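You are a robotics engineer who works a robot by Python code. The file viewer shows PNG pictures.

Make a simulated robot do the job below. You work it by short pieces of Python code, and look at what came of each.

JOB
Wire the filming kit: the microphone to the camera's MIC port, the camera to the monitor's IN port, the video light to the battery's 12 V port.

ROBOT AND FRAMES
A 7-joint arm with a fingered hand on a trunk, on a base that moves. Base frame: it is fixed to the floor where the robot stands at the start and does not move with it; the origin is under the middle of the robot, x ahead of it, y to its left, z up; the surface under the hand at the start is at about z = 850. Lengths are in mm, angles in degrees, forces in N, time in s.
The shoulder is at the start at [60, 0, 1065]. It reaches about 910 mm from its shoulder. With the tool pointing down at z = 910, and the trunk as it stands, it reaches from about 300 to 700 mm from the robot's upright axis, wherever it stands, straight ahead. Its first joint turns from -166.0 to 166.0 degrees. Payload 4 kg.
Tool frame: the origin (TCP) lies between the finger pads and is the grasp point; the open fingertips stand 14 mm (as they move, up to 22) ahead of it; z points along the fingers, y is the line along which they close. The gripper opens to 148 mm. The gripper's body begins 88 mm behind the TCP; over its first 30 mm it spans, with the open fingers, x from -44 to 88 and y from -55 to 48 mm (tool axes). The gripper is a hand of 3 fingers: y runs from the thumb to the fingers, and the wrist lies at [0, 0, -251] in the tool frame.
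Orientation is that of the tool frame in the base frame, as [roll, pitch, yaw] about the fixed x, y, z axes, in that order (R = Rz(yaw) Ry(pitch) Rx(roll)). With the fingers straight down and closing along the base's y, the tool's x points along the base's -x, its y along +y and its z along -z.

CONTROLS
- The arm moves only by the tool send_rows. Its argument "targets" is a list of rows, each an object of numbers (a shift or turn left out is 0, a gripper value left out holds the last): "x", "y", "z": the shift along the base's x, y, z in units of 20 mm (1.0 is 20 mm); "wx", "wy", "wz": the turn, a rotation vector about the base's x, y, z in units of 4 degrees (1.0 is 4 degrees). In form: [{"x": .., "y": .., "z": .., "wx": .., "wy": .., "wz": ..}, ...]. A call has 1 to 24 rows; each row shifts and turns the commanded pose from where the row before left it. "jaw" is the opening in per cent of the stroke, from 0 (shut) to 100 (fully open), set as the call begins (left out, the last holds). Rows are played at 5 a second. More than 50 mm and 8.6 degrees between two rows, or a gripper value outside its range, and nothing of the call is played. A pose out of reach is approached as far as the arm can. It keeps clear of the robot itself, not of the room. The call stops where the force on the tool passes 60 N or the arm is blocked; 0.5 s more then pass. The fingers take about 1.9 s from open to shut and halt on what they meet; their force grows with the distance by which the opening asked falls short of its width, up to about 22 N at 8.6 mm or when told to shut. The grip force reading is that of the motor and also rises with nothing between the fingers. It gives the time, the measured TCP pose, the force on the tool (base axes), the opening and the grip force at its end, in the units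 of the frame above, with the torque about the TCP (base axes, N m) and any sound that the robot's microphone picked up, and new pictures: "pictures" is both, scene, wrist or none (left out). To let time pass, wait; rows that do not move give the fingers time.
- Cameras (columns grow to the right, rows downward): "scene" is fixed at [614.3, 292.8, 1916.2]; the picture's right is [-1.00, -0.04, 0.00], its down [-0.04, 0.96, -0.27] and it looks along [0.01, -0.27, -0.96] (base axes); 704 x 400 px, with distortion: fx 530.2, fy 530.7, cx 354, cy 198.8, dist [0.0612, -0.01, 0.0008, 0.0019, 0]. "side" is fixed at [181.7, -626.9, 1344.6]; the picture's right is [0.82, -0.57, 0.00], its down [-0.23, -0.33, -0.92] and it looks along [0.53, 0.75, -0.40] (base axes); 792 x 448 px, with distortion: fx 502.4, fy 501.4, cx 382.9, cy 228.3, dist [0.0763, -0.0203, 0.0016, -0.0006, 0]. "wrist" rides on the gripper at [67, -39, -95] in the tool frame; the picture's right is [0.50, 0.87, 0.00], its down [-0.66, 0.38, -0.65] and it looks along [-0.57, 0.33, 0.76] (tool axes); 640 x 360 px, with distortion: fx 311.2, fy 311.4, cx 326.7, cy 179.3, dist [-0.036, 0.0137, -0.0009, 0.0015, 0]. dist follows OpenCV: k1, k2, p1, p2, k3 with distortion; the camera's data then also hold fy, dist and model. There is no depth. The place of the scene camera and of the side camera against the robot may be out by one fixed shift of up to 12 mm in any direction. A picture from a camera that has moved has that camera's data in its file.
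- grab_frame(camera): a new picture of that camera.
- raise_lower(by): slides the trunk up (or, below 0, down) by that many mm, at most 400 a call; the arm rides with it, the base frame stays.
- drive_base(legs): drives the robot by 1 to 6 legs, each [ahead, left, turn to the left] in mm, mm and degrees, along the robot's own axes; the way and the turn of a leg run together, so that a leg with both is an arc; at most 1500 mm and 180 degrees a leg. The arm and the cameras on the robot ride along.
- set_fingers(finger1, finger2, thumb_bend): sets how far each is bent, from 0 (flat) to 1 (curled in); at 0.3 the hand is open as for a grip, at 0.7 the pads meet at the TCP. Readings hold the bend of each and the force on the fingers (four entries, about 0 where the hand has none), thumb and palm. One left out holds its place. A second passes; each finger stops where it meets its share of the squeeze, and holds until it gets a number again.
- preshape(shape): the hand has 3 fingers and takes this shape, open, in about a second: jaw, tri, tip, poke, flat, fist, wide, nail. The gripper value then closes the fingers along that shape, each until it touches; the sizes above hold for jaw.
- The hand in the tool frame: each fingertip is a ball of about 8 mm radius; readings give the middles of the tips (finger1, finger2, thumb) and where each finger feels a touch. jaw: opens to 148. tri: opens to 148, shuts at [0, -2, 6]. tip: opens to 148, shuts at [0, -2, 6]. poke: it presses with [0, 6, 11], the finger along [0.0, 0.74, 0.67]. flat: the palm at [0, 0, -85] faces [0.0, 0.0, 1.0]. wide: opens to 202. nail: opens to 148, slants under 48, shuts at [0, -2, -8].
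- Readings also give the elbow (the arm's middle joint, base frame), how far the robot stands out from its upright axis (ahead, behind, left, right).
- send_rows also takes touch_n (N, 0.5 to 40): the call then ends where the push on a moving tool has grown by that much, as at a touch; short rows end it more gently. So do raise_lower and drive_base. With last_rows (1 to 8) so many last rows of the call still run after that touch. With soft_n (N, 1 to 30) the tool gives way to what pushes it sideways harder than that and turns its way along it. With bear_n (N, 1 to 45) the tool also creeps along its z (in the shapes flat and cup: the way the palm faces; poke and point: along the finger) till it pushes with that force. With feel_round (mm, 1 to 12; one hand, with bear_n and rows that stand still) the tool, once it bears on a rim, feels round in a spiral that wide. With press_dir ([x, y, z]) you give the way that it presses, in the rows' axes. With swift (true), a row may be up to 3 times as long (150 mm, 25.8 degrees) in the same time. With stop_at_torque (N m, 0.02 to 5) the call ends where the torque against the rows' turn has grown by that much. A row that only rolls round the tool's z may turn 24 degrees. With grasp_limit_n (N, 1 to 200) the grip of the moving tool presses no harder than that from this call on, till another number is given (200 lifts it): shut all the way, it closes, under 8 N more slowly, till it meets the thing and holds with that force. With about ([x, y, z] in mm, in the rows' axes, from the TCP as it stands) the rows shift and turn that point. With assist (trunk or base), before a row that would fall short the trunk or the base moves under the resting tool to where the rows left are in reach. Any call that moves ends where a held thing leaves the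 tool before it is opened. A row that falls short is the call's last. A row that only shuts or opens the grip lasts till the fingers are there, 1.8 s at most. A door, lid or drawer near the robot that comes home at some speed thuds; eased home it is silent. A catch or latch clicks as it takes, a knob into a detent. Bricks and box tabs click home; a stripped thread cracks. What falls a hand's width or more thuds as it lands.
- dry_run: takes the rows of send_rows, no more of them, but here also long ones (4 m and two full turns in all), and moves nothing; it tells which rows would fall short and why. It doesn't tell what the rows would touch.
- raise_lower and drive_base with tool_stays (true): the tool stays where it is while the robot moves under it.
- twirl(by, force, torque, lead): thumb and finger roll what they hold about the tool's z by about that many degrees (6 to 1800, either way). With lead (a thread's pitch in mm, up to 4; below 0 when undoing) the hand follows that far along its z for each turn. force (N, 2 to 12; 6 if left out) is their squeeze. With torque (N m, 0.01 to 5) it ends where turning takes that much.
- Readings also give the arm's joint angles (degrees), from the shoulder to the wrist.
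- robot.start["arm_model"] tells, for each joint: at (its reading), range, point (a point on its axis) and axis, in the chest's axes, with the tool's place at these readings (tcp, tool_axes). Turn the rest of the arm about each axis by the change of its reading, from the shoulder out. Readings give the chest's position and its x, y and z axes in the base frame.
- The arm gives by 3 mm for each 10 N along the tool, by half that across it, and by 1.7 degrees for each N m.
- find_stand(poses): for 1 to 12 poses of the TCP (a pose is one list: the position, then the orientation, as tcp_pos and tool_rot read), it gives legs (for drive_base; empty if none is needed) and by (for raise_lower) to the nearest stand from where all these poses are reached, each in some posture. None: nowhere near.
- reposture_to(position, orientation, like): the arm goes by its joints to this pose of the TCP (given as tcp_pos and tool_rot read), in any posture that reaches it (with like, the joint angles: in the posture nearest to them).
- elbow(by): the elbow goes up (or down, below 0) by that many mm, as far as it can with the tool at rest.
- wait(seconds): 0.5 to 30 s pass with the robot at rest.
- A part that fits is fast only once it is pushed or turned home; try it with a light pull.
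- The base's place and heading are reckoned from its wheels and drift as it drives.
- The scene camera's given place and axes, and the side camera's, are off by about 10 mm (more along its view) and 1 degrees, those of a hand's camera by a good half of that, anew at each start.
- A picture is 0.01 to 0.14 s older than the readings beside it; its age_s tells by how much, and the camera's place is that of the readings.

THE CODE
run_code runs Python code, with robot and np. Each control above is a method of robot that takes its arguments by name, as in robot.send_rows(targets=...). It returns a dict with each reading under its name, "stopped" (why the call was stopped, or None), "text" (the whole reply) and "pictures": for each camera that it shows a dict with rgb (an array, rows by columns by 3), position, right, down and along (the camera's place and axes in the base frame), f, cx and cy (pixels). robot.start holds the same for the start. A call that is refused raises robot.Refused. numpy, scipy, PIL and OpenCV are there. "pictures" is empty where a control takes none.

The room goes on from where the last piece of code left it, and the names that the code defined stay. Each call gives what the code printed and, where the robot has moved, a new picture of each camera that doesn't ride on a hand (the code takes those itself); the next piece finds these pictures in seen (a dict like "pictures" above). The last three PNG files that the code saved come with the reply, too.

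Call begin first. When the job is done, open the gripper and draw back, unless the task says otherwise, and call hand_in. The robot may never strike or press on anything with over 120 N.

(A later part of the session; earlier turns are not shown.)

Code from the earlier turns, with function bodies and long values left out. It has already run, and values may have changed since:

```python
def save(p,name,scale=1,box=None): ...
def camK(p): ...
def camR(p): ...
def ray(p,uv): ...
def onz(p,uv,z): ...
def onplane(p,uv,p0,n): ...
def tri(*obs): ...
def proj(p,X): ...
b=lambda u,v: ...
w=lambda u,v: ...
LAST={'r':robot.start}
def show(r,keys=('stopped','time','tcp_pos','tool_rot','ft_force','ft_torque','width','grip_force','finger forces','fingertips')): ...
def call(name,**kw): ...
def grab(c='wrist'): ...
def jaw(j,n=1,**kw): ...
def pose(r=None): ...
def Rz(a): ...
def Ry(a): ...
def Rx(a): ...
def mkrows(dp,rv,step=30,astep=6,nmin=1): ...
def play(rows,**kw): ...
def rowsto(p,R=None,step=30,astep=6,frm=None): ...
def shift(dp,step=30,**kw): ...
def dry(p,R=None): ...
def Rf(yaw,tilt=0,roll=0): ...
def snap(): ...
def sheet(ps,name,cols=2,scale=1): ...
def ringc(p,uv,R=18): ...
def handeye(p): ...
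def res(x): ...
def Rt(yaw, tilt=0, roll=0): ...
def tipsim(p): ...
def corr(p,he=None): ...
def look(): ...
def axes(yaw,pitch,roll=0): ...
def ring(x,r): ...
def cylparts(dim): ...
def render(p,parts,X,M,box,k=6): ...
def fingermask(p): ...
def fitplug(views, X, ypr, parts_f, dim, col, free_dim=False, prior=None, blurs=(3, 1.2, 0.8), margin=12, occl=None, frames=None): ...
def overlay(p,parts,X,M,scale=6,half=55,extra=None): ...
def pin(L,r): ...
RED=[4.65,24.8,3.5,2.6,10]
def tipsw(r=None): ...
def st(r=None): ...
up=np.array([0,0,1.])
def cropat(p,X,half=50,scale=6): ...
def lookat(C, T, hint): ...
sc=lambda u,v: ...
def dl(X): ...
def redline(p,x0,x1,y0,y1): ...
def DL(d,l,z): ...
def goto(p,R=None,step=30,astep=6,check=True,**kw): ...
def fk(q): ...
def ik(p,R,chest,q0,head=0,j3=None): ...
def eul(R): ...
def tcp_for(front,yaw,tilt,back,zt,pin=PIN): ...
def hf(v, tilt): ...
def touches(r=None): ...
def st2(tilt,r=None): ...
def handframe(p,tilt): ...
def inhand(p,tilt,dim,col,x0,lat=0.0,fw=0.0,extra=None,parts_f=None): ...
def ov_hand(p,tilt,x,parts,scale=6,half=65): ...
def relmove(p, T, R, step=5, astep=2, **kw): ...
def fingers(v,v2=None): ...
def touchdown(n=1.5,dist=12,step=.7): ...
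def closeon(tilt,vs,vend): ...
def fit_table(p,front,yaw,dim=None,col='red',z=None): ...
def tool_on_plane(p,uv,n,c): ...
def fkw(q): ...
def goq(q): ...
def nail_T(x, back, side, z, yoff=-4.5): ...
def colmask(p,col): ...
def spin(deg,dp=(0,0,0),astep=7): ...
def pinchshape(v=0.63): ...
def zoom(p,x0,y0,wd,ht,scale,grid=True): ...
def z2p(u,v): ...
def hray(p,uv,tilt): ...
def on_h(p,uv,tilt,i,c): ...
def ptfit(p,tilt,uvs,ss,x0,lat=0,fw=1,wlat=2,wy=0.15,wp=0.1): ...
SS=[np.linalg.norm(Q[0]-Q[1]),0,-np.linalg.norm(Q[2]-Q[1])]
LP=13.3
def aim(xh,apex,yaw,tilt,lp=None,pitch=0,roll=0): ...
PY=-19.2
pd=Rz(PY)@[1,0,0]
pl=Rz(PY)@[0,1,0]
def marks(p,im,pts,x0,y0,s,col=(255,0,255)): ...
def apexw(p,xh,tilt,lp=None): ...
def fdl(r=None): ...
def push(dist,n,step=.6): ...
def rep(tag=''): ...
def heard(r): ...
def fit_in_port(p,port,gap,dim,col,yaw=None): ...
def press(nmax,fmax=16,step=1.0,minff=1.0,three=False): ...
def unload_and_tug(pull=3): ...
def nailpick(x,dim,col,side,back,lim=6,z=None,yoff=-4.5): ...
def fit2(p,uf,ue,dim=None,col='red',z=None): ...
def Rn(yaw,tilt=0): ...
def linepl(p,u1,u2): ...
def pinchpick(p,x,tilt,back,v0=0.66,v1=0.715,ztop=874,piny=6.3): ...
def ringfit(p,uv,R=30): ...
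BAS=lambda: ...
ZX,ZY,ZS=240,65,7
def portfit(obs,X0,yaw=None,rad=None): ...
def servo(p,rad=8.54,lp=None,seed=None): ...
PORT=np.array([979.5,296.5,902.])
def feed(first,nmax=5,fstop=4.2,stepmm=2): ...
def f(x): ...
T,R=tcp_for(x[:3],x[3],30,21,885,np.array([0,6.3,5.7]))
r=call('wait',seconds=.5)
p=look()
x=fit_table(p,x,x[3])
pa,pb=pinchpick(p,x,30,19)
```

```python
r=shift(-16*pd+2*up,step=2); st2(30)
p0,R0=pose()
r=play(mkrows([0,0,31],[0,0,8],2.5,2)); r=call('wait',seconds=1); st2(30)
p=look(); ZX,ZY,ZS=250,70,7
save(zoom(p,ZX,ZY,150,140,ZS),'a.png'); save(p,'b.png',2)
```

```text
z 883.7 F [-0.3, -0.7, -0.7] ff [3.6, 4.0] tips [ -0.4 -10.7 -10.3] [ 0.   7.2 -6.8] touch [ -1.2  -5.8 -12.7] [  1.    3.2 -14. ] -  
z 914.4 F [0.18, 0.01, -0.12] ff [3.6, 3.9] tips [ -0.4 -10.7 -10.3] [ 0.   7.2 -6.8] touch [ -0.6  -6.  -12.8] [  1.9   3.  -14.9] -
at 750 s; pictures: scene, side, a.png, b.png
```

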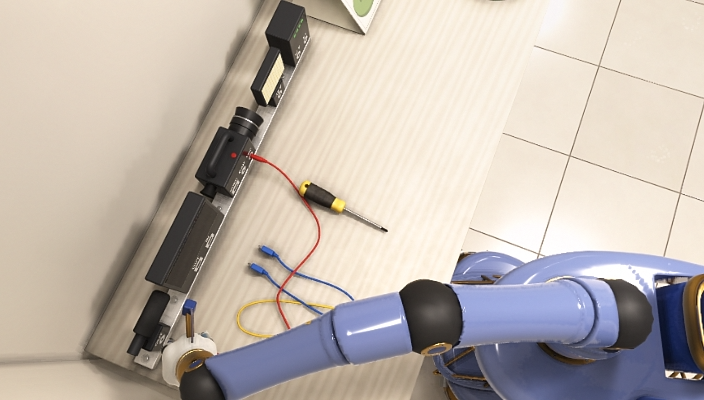

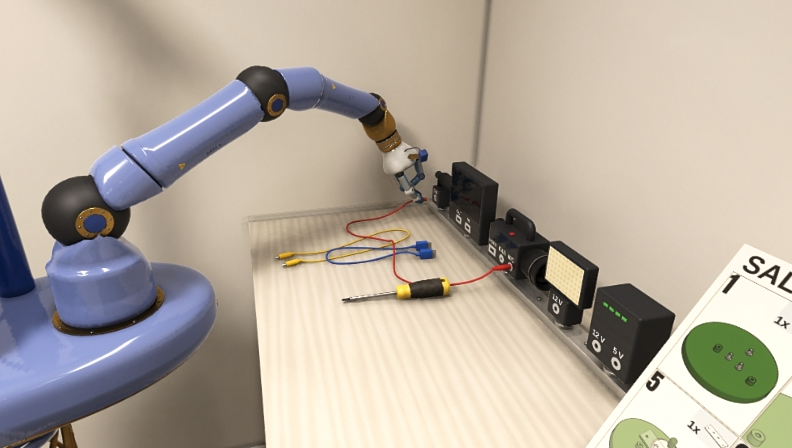

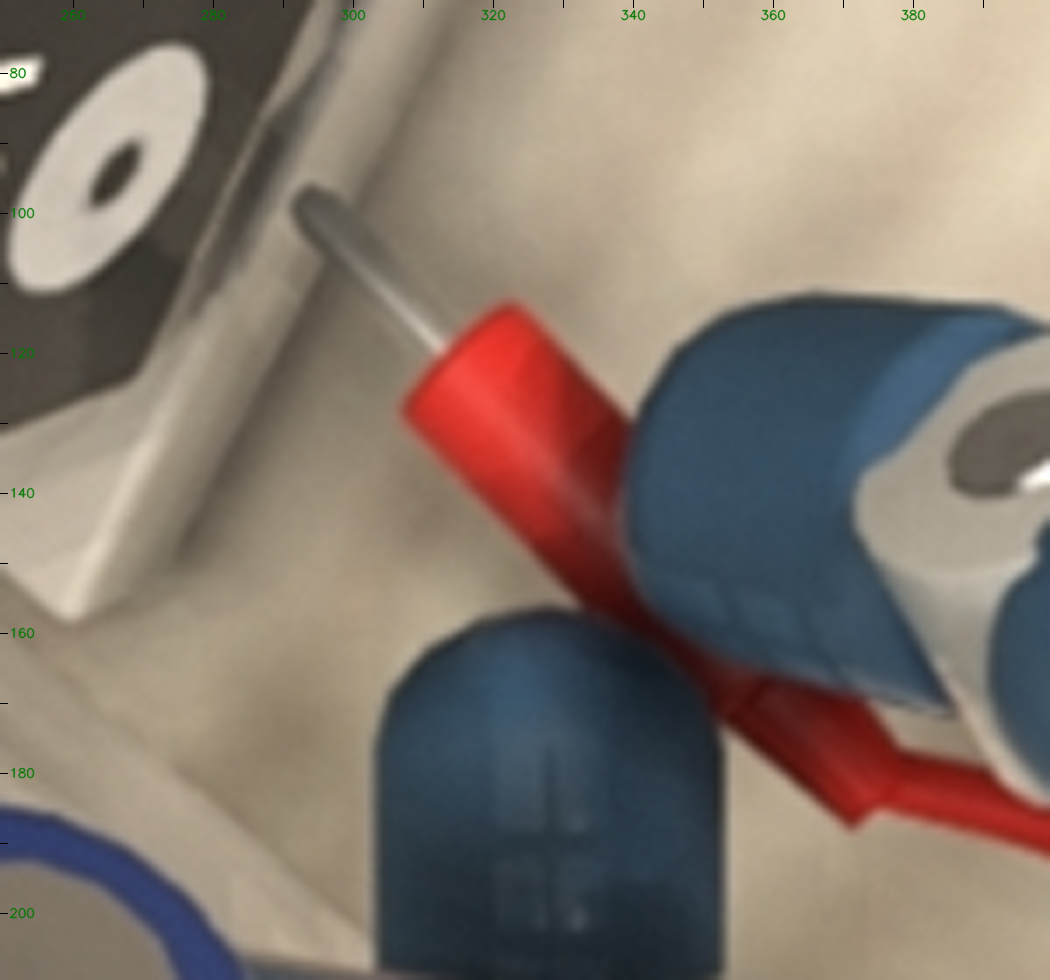

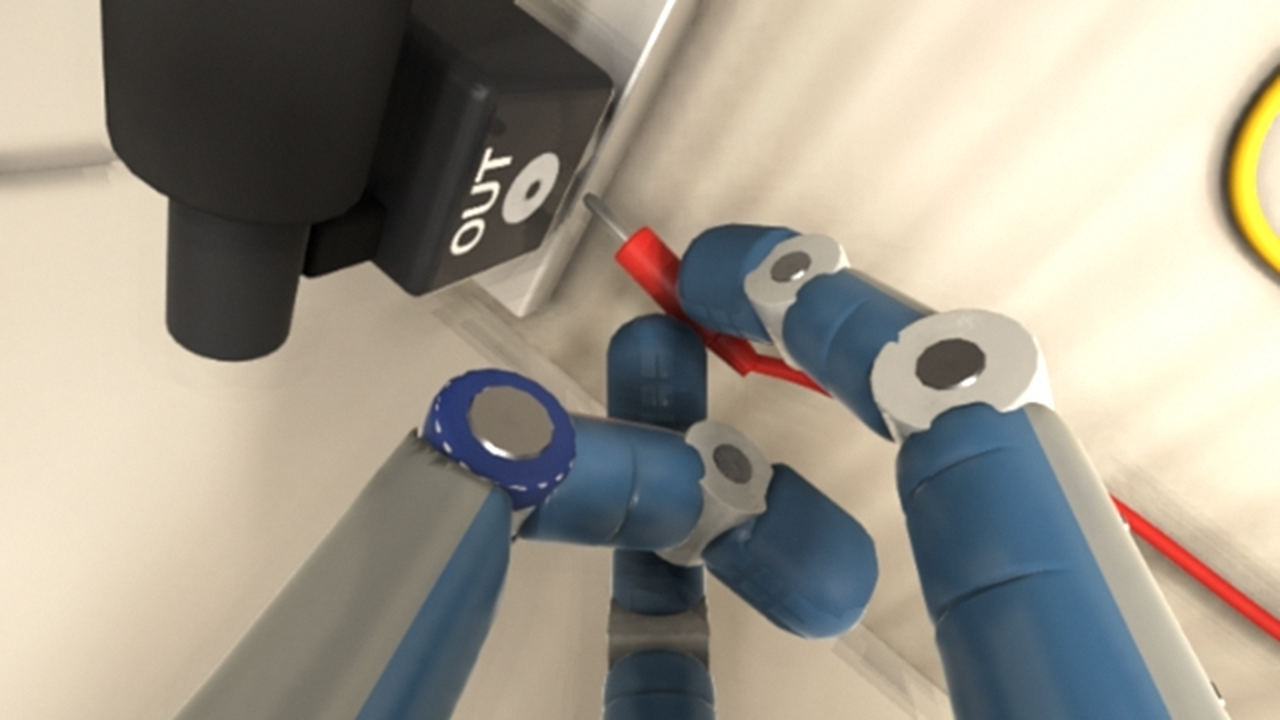

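```python
TILT=30
xh,res=ptfit(p,TILT,[z2p(298,193),z2p(461,359),z2p(878,788)],SS,np.array([16,-1,-14,0,0.]),lat=-1.3); print(xh,res)
po,A=servo(p)
O,Rr=handframe(p,TILT); M=Rr@axes(xh[3],xh[4]); print('axis yaw,pitch',np.degrees(np.arctan2(M[1,0],M[0,0])),np.degrees(np.arcsin(M[2,0])))
save(overlay(p,cylparts(RED)+pin(LP,1.75),O+Rr@xh[:3],M,6,70),'a.png')
```

```text
[ 19.2  -4.6 -14.9  -8.8   5.4] [ 0.4  0.4 -0.2  0.2 -0.5 -0.3 -1.1 -1.3  0.5]
port [978.8 296.4 902.  -18.8   8.5] 0.21 port-apex [11.4  6.7  0.4]
axis yaw,pitch -29.53444025413398 5.372714930875876
at 750 s; pictures: a.png
```

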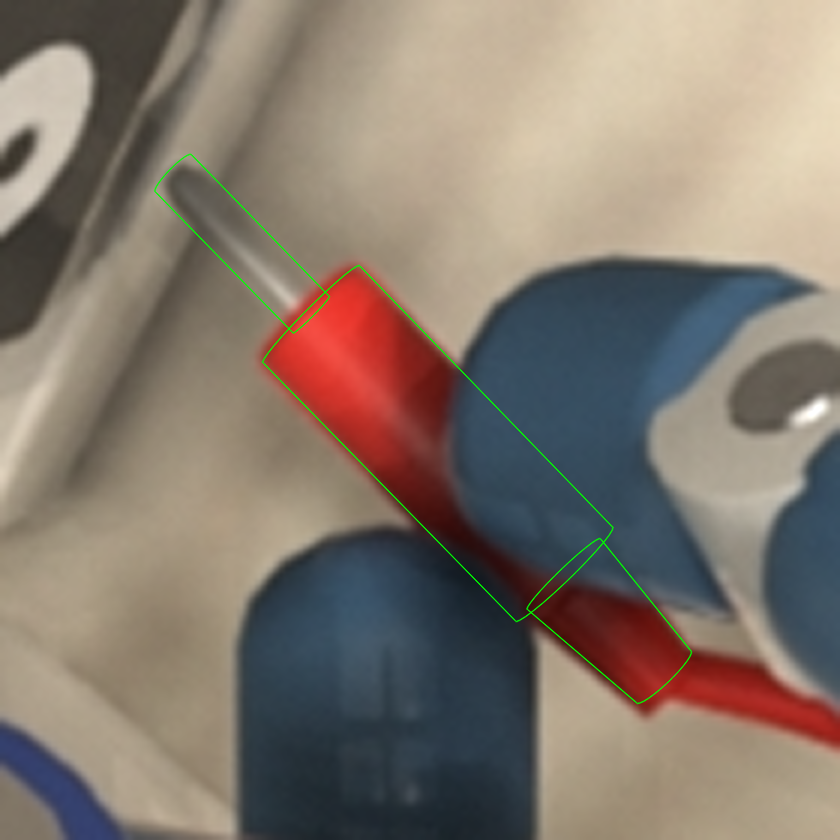

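```python
PORT=po.copy()
xh,res=ptfit(p,TILT,[z2p(298,193),z2p(461,359),z2p(876,790)],SS,xh,lat=-1.3,wp=.2); print(xh,res)
T,R=aim(xh,PORT-4*pd-0.6*pl+1.2*up,PY,TILT); print(T-p['tcpc'],dry(T,R))
r=relmove(p,T,R,2,1.5); p=rep(); print(LAST['r']['joint angles'],LAST['r']['elbow'])
po,A=servo(p); save(zoom(p,ZX,ZY,150,140,ZS),'a.png')
```

```text
[ 19.3  -4.5 -15.   -8.4   4.4] [ 0.6  0.4 -0.4  0.1 -0.5 -0.3 -1.1 -1.3  0.9]
[ 7.3 -2.3  4.5] every row is in reach
fingertips at the last pose, as now bent (base frame): [[941.0, 299.0, 911.0], [946.0, 316.0, 914.0], [903.0, 317.0, 947.0]]
 tcp [-35.1   1.5  18.1] F [ 0.   0.  -0.3] ff [3.7, 3.9] tips [ -0.4 -10.7 -10.3] [ 0.   7.2 -6.8]
[1.3, 60.8, 28.2, 47.5, -40.4, 54.4, -142.4] [528.7, 233.2, 1189.2]
port [980.2 295.8 902.9 -18.5   8.5] 0.29 port-apex [ 4.6  1.  -1.3]
at 753 s; pictures: scene, side, a.png
```

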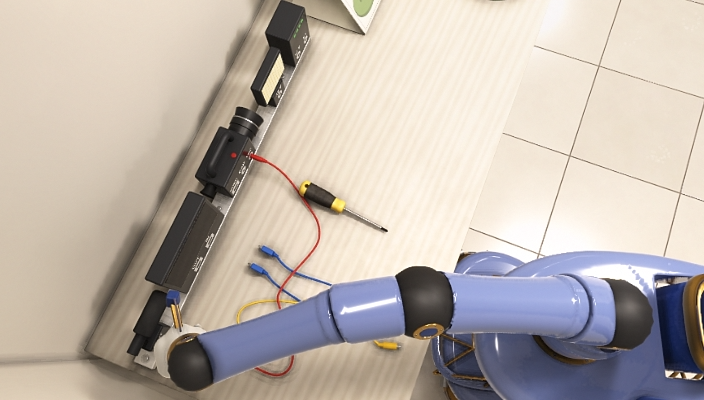

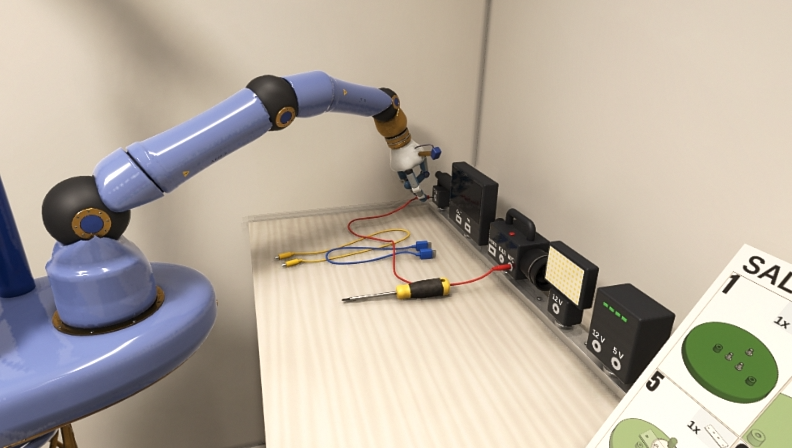

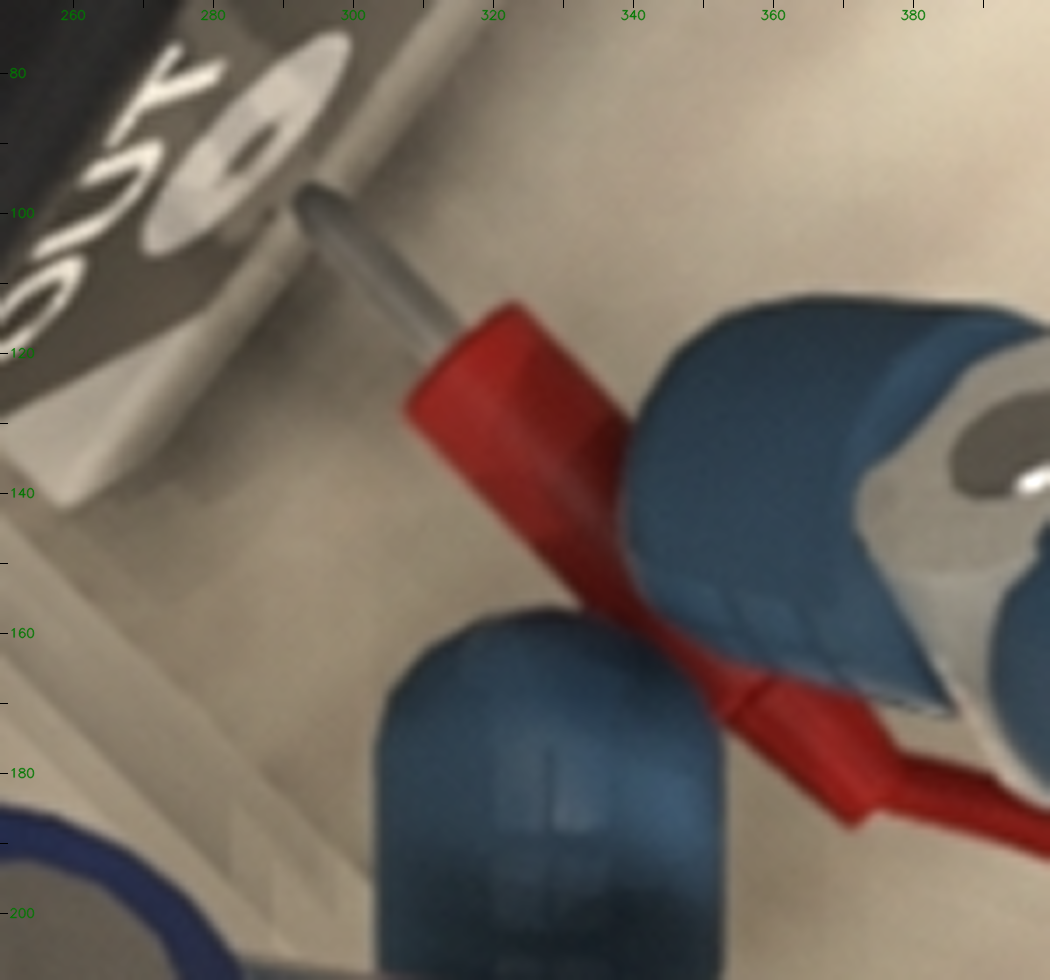

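```python
r=shift(0.3*pl+2*pd,step=.6)
r=push(9,1.0,.5); heard(r); p=rep(); save(zoom(p,ZX,ZY,150,140,ZS),'a.png')
```

```text
stopped: stopped in row 8: the force on the tool changed by as much as was aske
 tcp [-29.6   1.6  17. ] F [-0.3  0.3 -0.5] ff [3.9, 4.1] tips [ -2.7 -10.9 -10.6] [-1.   7.5 -7.3]
at 756 s; pictures: scene, side, a.png
```

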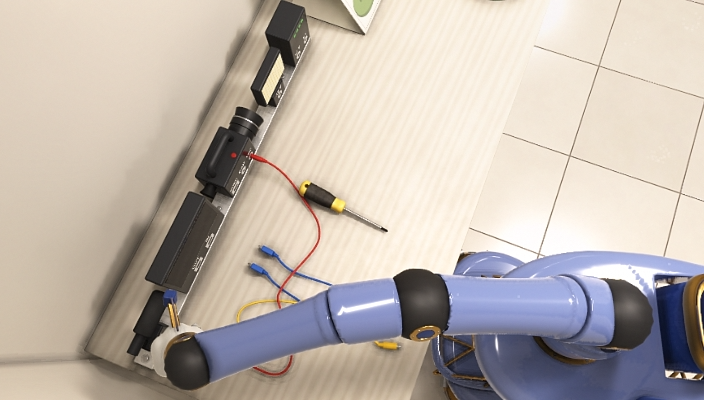

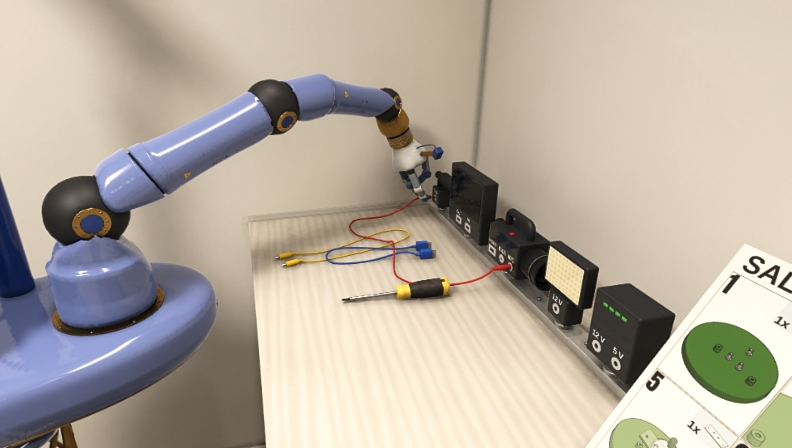

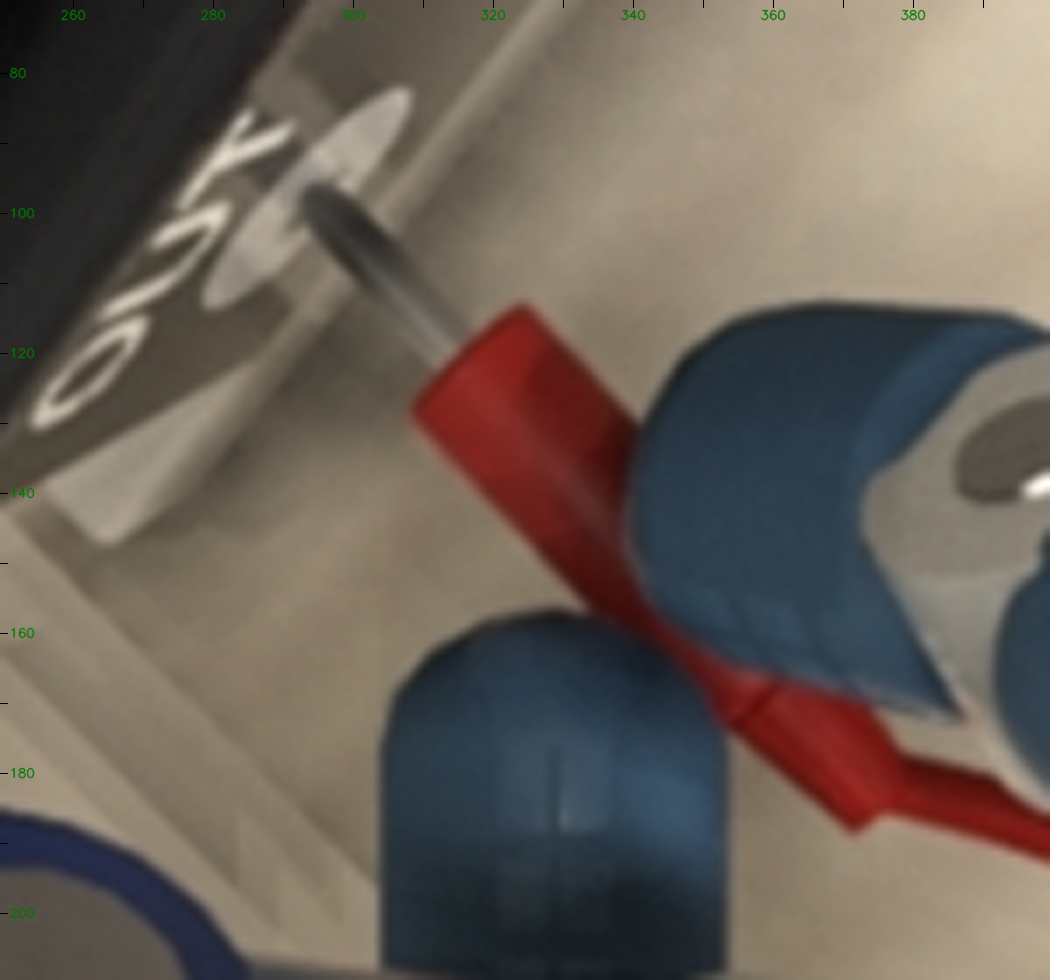

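```python
r=call('wait',seconds=2); print(fdl())
r=shift(0.5*pl-0.8*up-0.3*pd,step=.4); r=call('wait',seconds=1); print(fdl())
r=push(4,1.3,.5); heard(r); p=rep(); r=call('wait',seconds=1.5); print(fdl()); save(zoom(p,ZX,ZY,150,140,ZS),'a.png')
```

```text
[-0.6  0.2  0. ]
[-0.5  0.  -0.1]
  stopped: stopped in row 4: the force on the tool changed by as much as was aske
 tcp [-29.2   1.5  16.6] F [-0.6 -0.   0. ] ff [3.8, 4.0] tips [ -2.7 -10.9 -10.6] [-1.   7.5 -7.3]
[-0.6 -0.1  0.2]
at 763 s; pictures: scene, side, a.png
```

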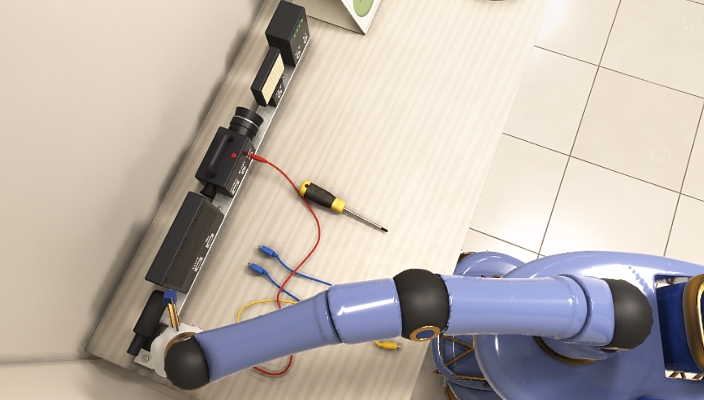

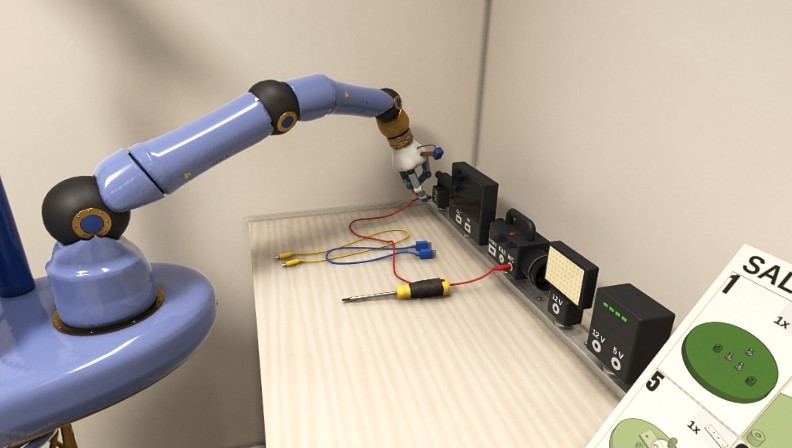

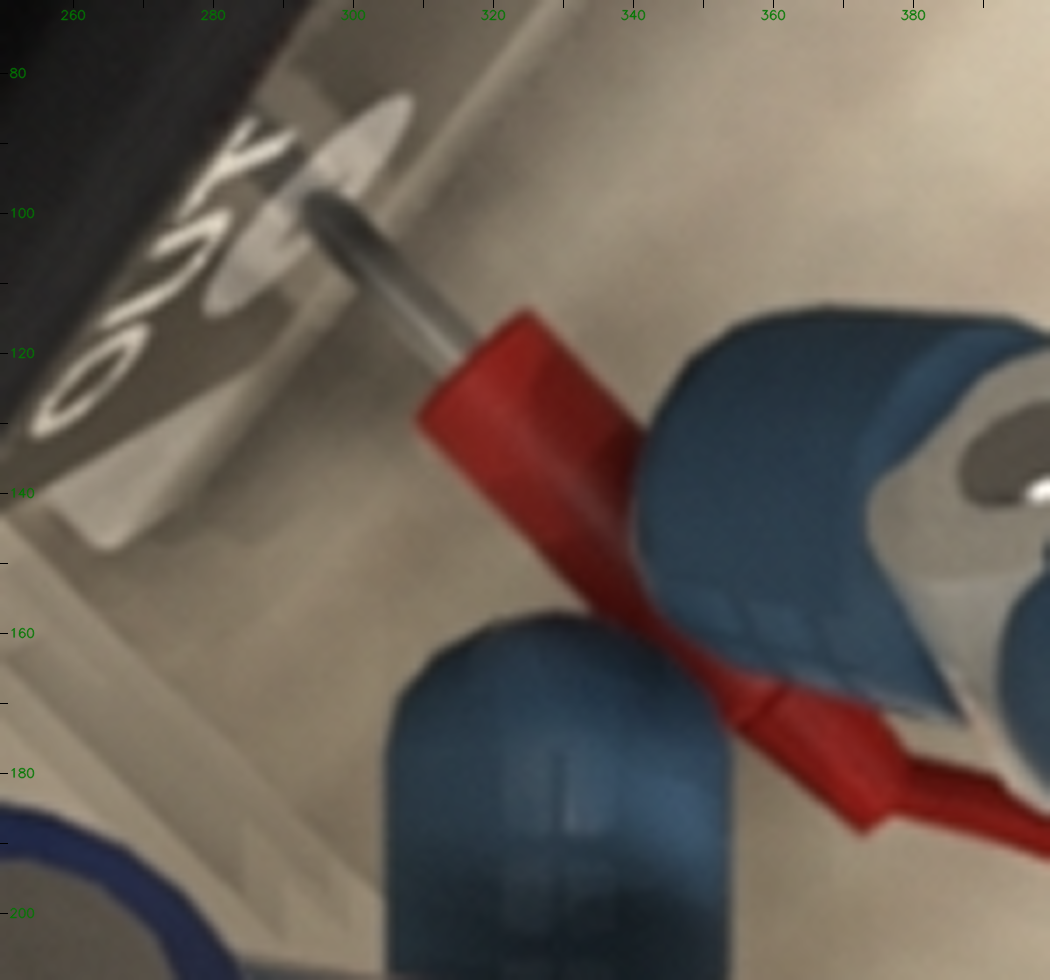

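```python
r=shift(-2.2*pd,step=.6); r=shift(0.7*pl-0.7*up,step=.4); p1=rep()
po,A=servo(p1)
r=push(6,1.0,.4); heard(r); p=rep(); r=call('wait',seconds=1); print(fdl())
sheet([zoom(p1,265,70,75,70,10),zoom(p,265,70,75,70,10)],'a.png')
```

```text
tcp [-31.8   2.4  16.2] F [ 0.1 -0.1  0.1] ff [3.5, 3.9] tips [ -2.7 -10.9 -10.6] [-1.   7.5 -7.3]
port [985.5 300.9 887.  -17.1   8.5] 2.54 port-apex [  4.7   6.8 -15.4]
Traceback (most recent call last):
  File "code108", line 2, in <module>
    po,A=servo(p1)
         ~~~~~^^^^
  File "code91", line 16, in servo
    assert np.linalg.norm(po[:3]-PORT)<8 and e<1, 'port fit is off'
           ^^^^^^^^^^^^^^^^^^^^^^^^^^^^^^^^^^^^^
AssertionError: port fit is off
at 766 s; pictures: scene, side
```

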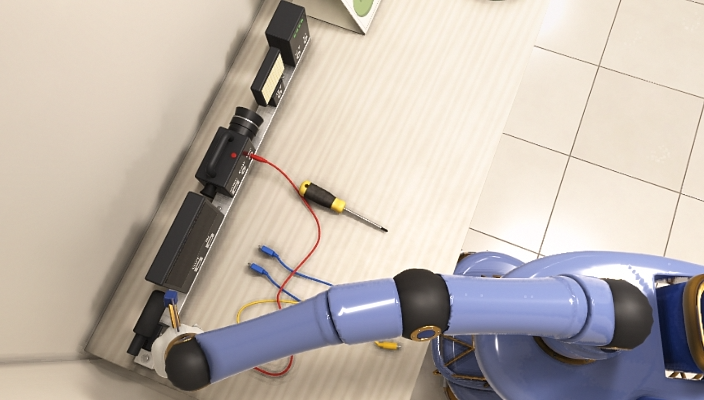

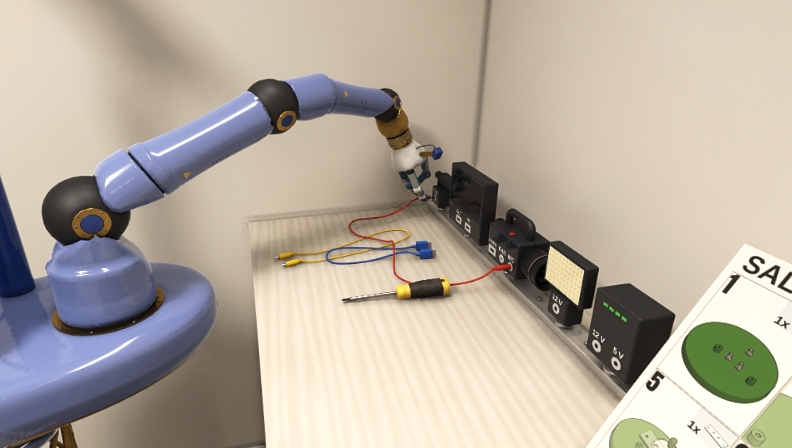

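```python
r=push(6,1.0,.4); heard(r); p=rep(); r=call('wait',seconds=1); print(fdl())
sheet([zoom(p1,265,70,75,70,10),zoom(p,265,70,75,70,10)],'a.png')
```

```text
stopped: stopped in row 14: the force on the tool changed by as much as was ask
 tcp [-27.2   3.4  16.2] F [-0.5  0.2  0. ] ff [3.6, 4.0] tips [ -2.7 -10.9 -10.6] [-1.   7.5 -7.3]
[-0.4  0.1 -0.1]
at 770 s; pictures: scene, side, a.png
```

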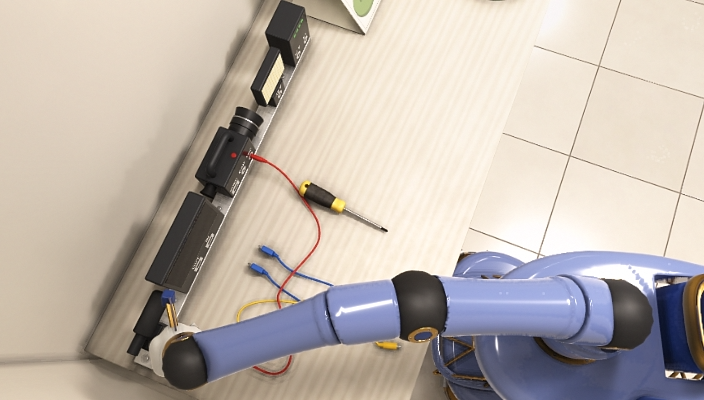

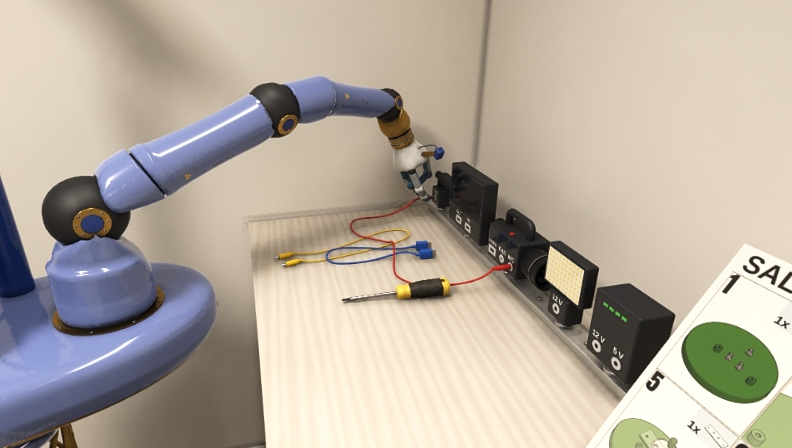

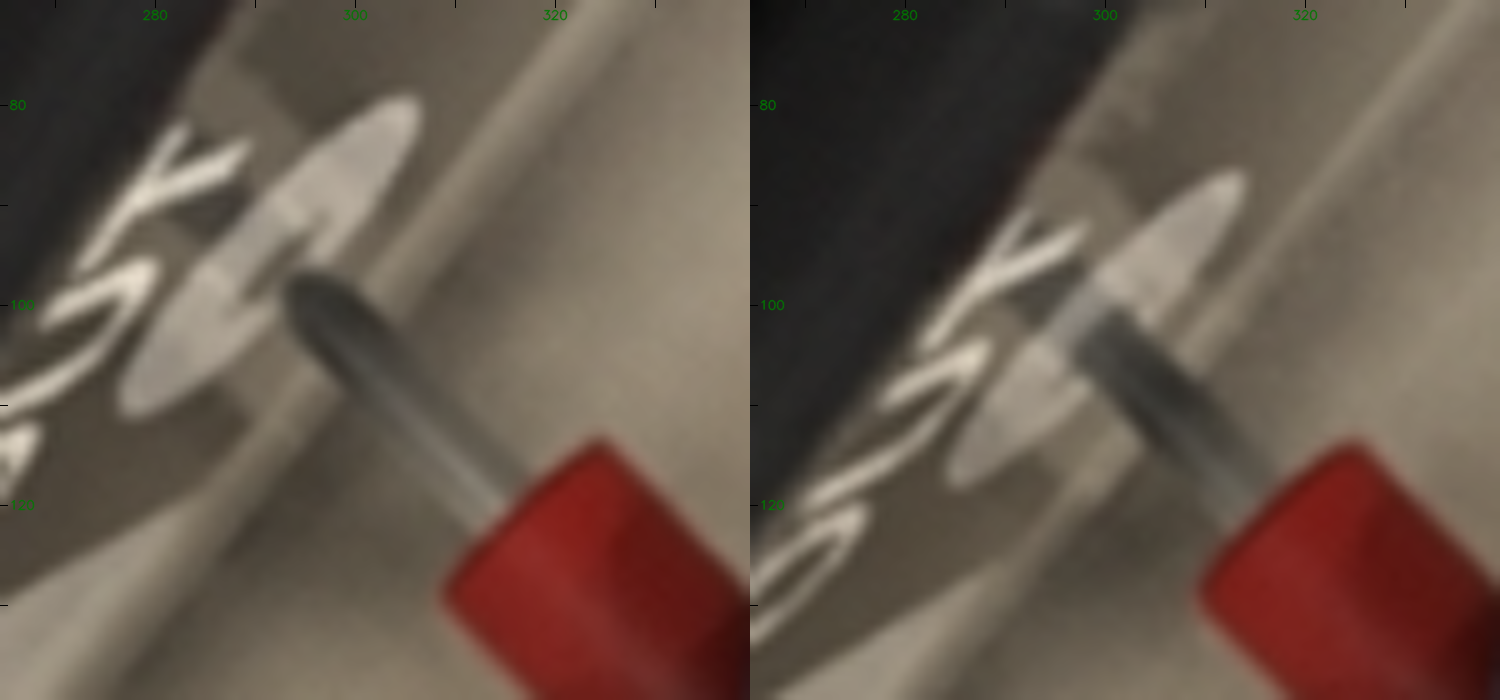

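```python
ims=press(8,fmax=3.8,step=1.0,minff=1.5); sheet(ims,'a.png',4); p=look(); save(zoom(p,ZX,ZY,150,140,ZS),'b.png')
```

```text
0 tcp [-26.3   4.5  16.7] F [-1.6 -0.2 -0.3] ff [3.9 4.3 0. ] tips [ -2.7 -10.9 -10.6] [-1.   7.5 -7.3] [-44.1   0.2  23.2]
1 tcp [-25.6   4.8  16.7] F [-1.9 -0.1 -0. ] ff [3.5 3.9 0. ] tips [ -3.1 -11.7 -10. ] [-1.   7.5 -7.3] [-44.1   0.2  23.2]
  stopped: stopped in row 4: the held thing left the tool; the commanded pose is 
2 tcp [-24.2   4.2  17.2] F [ 0.5 -0.1 -0.5] ff [0.  0.  0.1] tips [-2.6 -8.1 -9.9] [-0.6  5.8 -6.4] [-44.6   0.7  24.2]
at 774 s; pictures: scene, side, a.png, b.png
```

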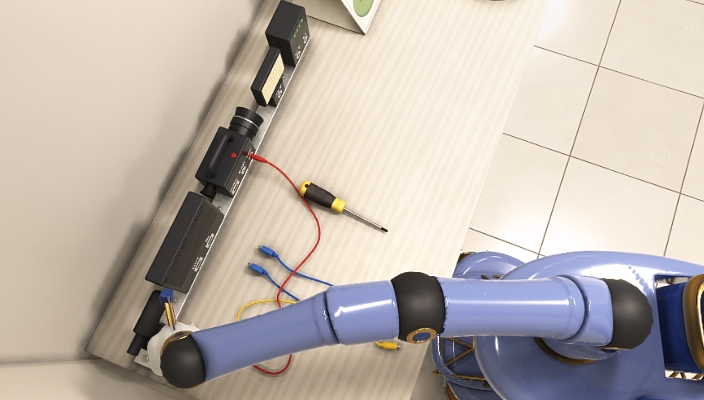

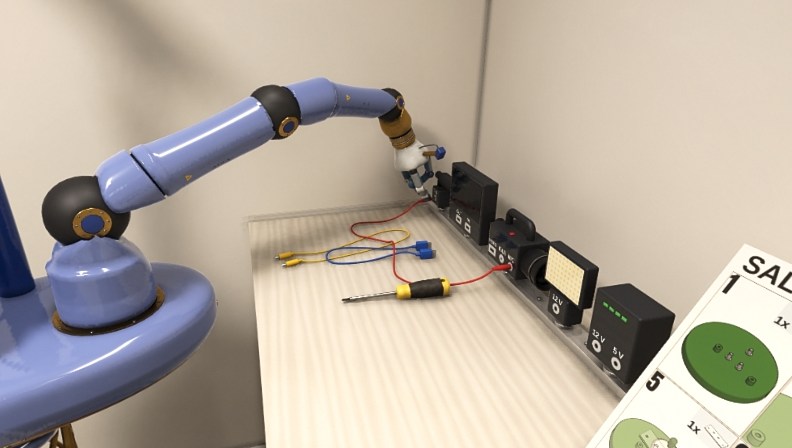

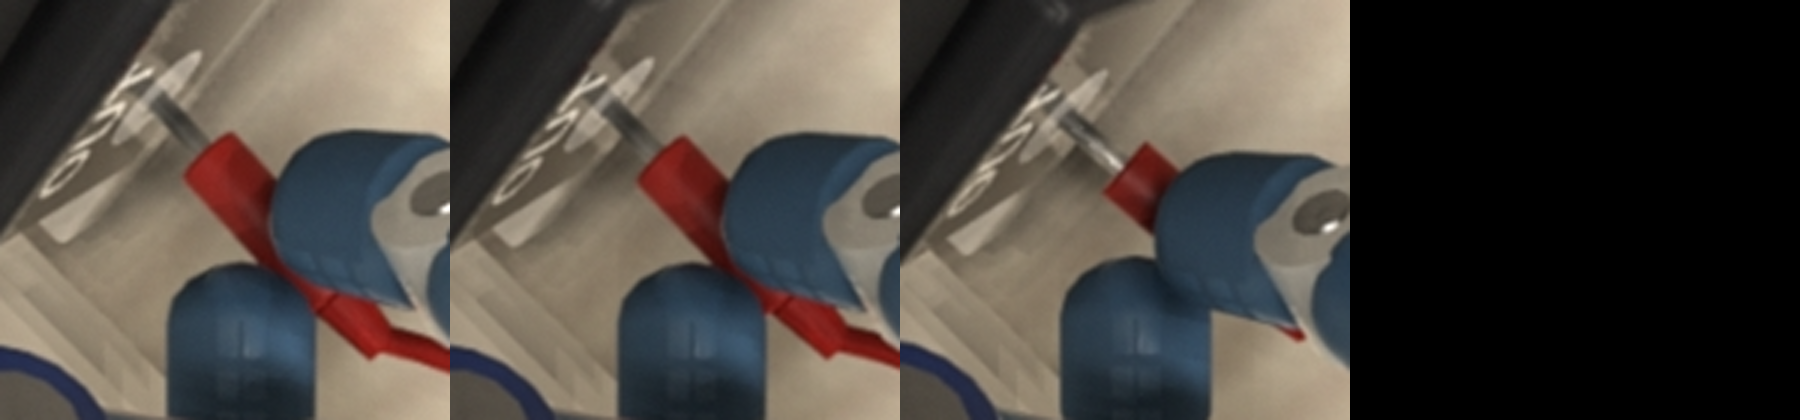

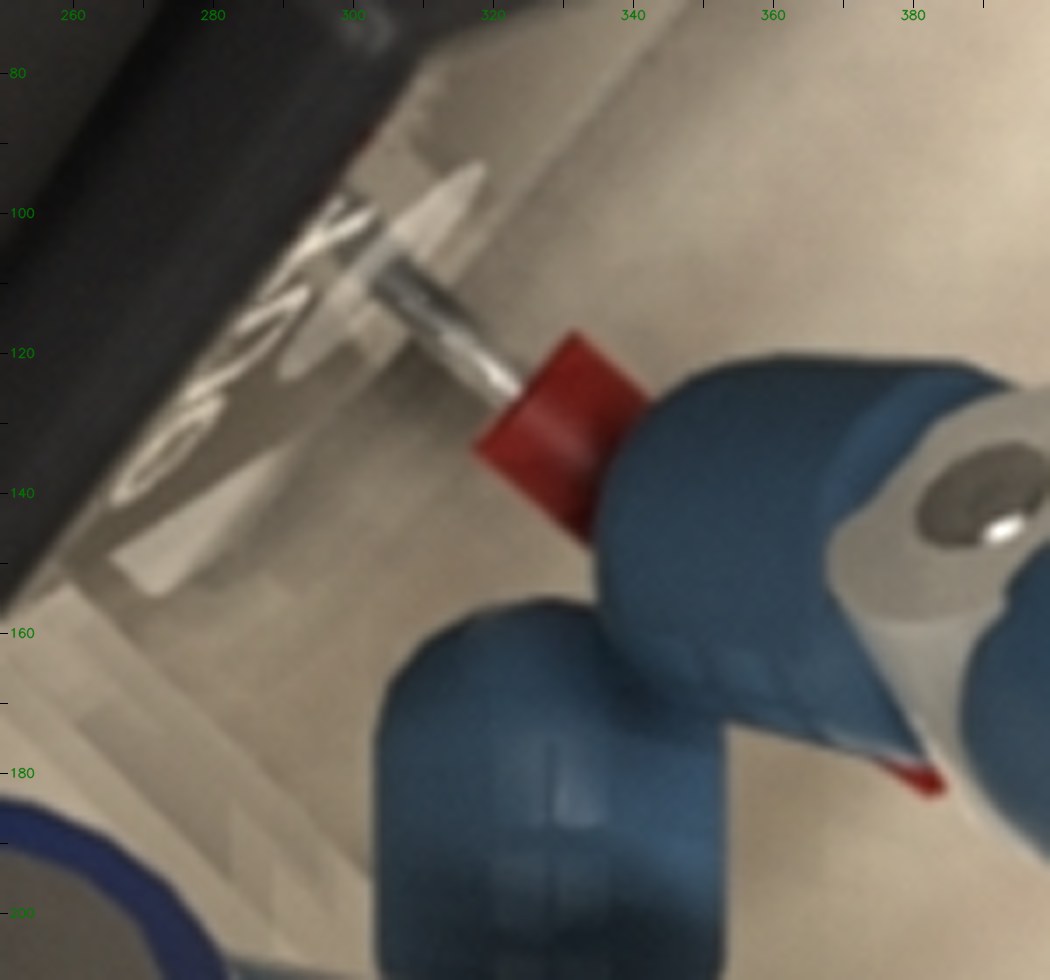

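```python
r=shift([0,0,5],step=1); st2(30); r=fingers(0.62); st2(30); r=shift(8*up-12*pd,step=2); r=call('wait',seconds=.5); st2(30)
p=look(); save(p,'a.png',2); N1=p
r=shift(-25*pd,step=3); r=call('wait',seconds=.5); p=look(); N2=p; save(p,'b.png',2)
save(grab('side'),'c.png',8,(400,180,470,230))
```

```text
z 924.2 F [-0.5, 0.2, -0.9] ff [0.0, 0.1] tips [-2.2 -6.8 -9.7] [-0.6  5.8 -6.4]  
z 924.0 F [-0.41, 0.04, -0.04] ff [0.0, 0.0] tips [ -4.8 -16.9 -10.7] [-5.  16.1 -8.5]  
z 932.5 F [0.04, 0.17, -0.22] ff [0.0, 0.0] tips [ -7.7 -20.1 -11.1] [ -7.3  20.2 -11.4]
at 782 s; pictures: scene, side, a.png, b.png, c.png
```

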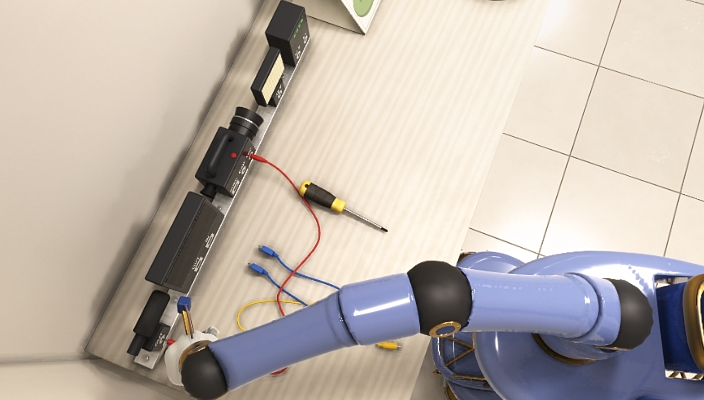

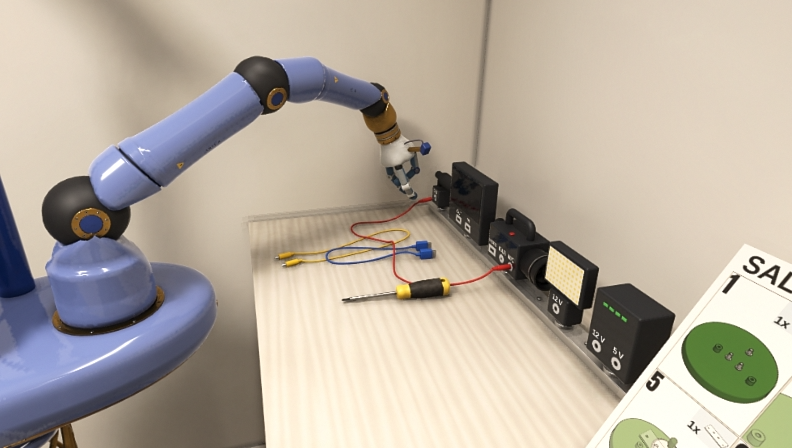

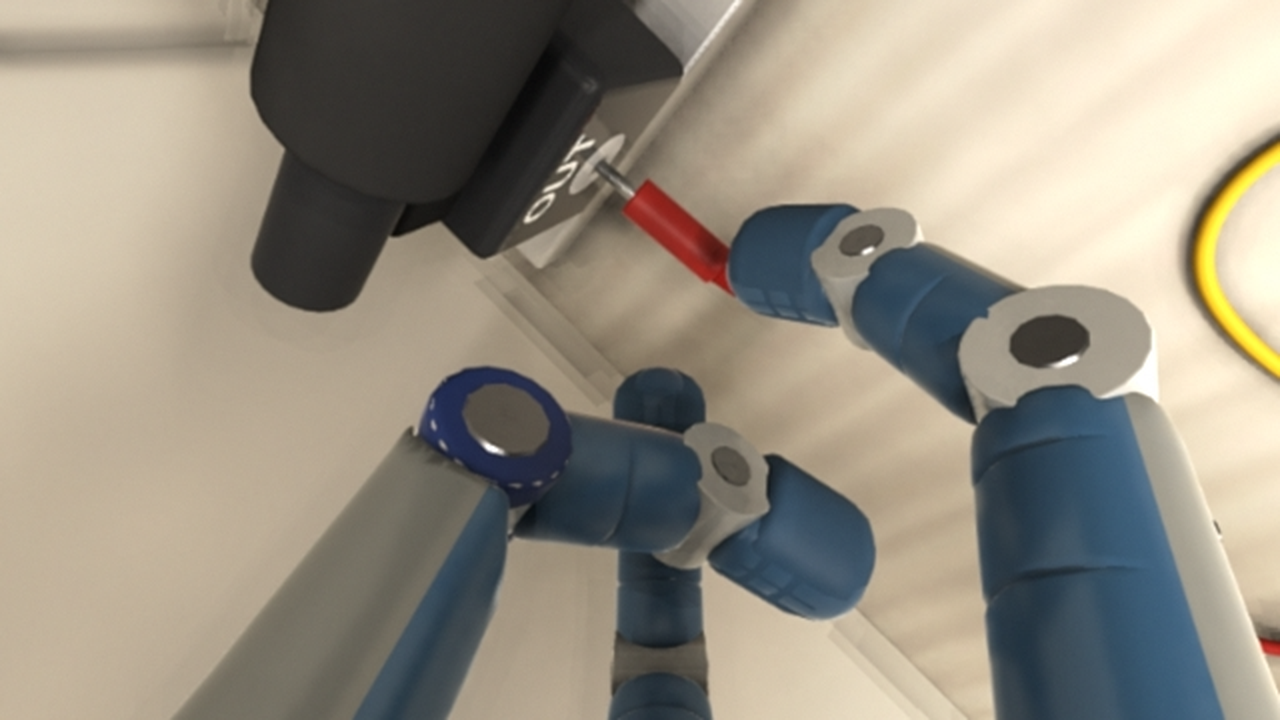

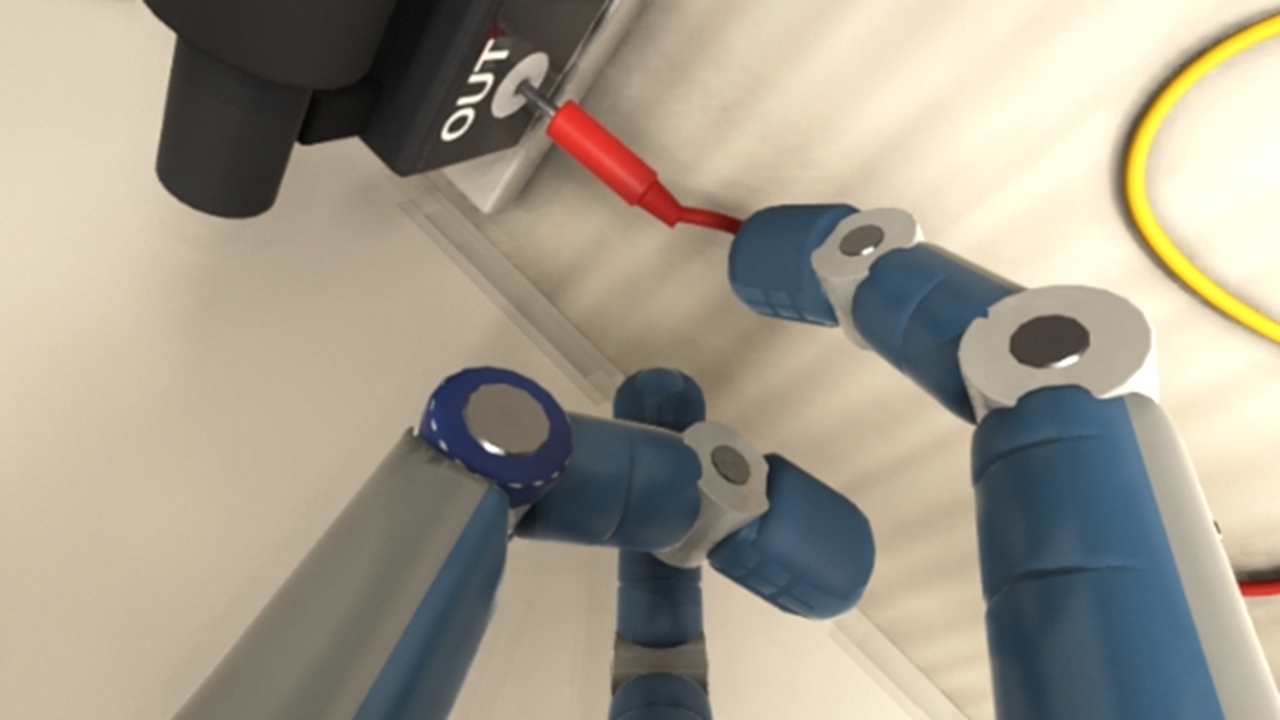

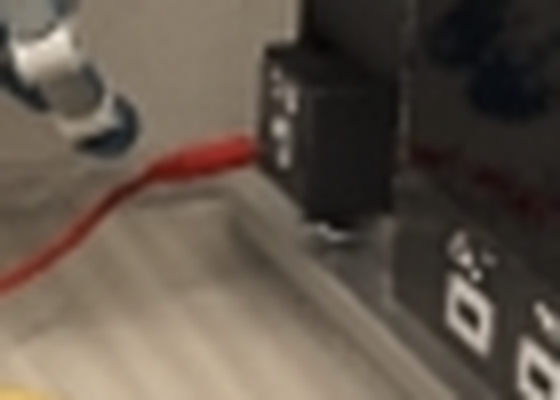

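```python
xa=fit_in_port(N1,PORT,10,RED,'red'); xb=fit_in_port(N2,PORT,10,RED,'red')
save(overlay(N2,cylparts(RED)+pin(LP,1.75),xb[:3],axes(*xb[3:5]),6,70),'a.png')
r=shift(-45*pd+22*up-15*pl,step=6)
r=call('set_fingers',thumb_bend=0.6); r=call('wait',seconds=2); st()
r=jaw(22,3); r=call('wait',seconds=1); st(); print(r['fingertips'],r['shape'],r['joint angles'],r['elbow'],dl(np.array(r['elbow'])))
p=look(); save(p,'b.png',2)
```

```text
front rel. port [-9.7 -1.3 -1.6] yaw,pitch [-15.6   6.7]
front rel. port [-10.8  -1.1  -0.5] yaw,pitch [-13.9   2.3]
t 787.4 tcp [875.1, 321.1, 952.8] F [0.33, 0.06, -0.07] T [0.0, 0.0, -0.02] ff [0.0, 0.1, 0.1, 0.1, 0.0, 0.0] tips [[20.1, 12.2, 5.8], [-20.2, 12.0, 6.2]] bend [0.62, 0.62, 0.6] 
t 789.1 tcp [875.1, 321.1, 952.8] F [0.15, -0.07, 0.21] T [0.02, 0.01, 0.0] ff [0.0, 0.1, 0.1, 0.0, 0.1, 0.0] tips [[21.1, 12.0, 5.4], [-21.4, 11.5, 6.3]] bend [0.61, 0.61, 0.61] 
[[21.1, 12.0, 5.4], [-21.4, 11.5, 6.3], [0.1, -24.6, 5.0]] tip [4.3, 44.3, 27.7, 73.2, -40.1, 47.2, -133.4] [477.4, 220.2, 1272.7] [ 376.5  366.9 1272.7]
at 789 s; pictures: scene, side, a.png, b.png
```

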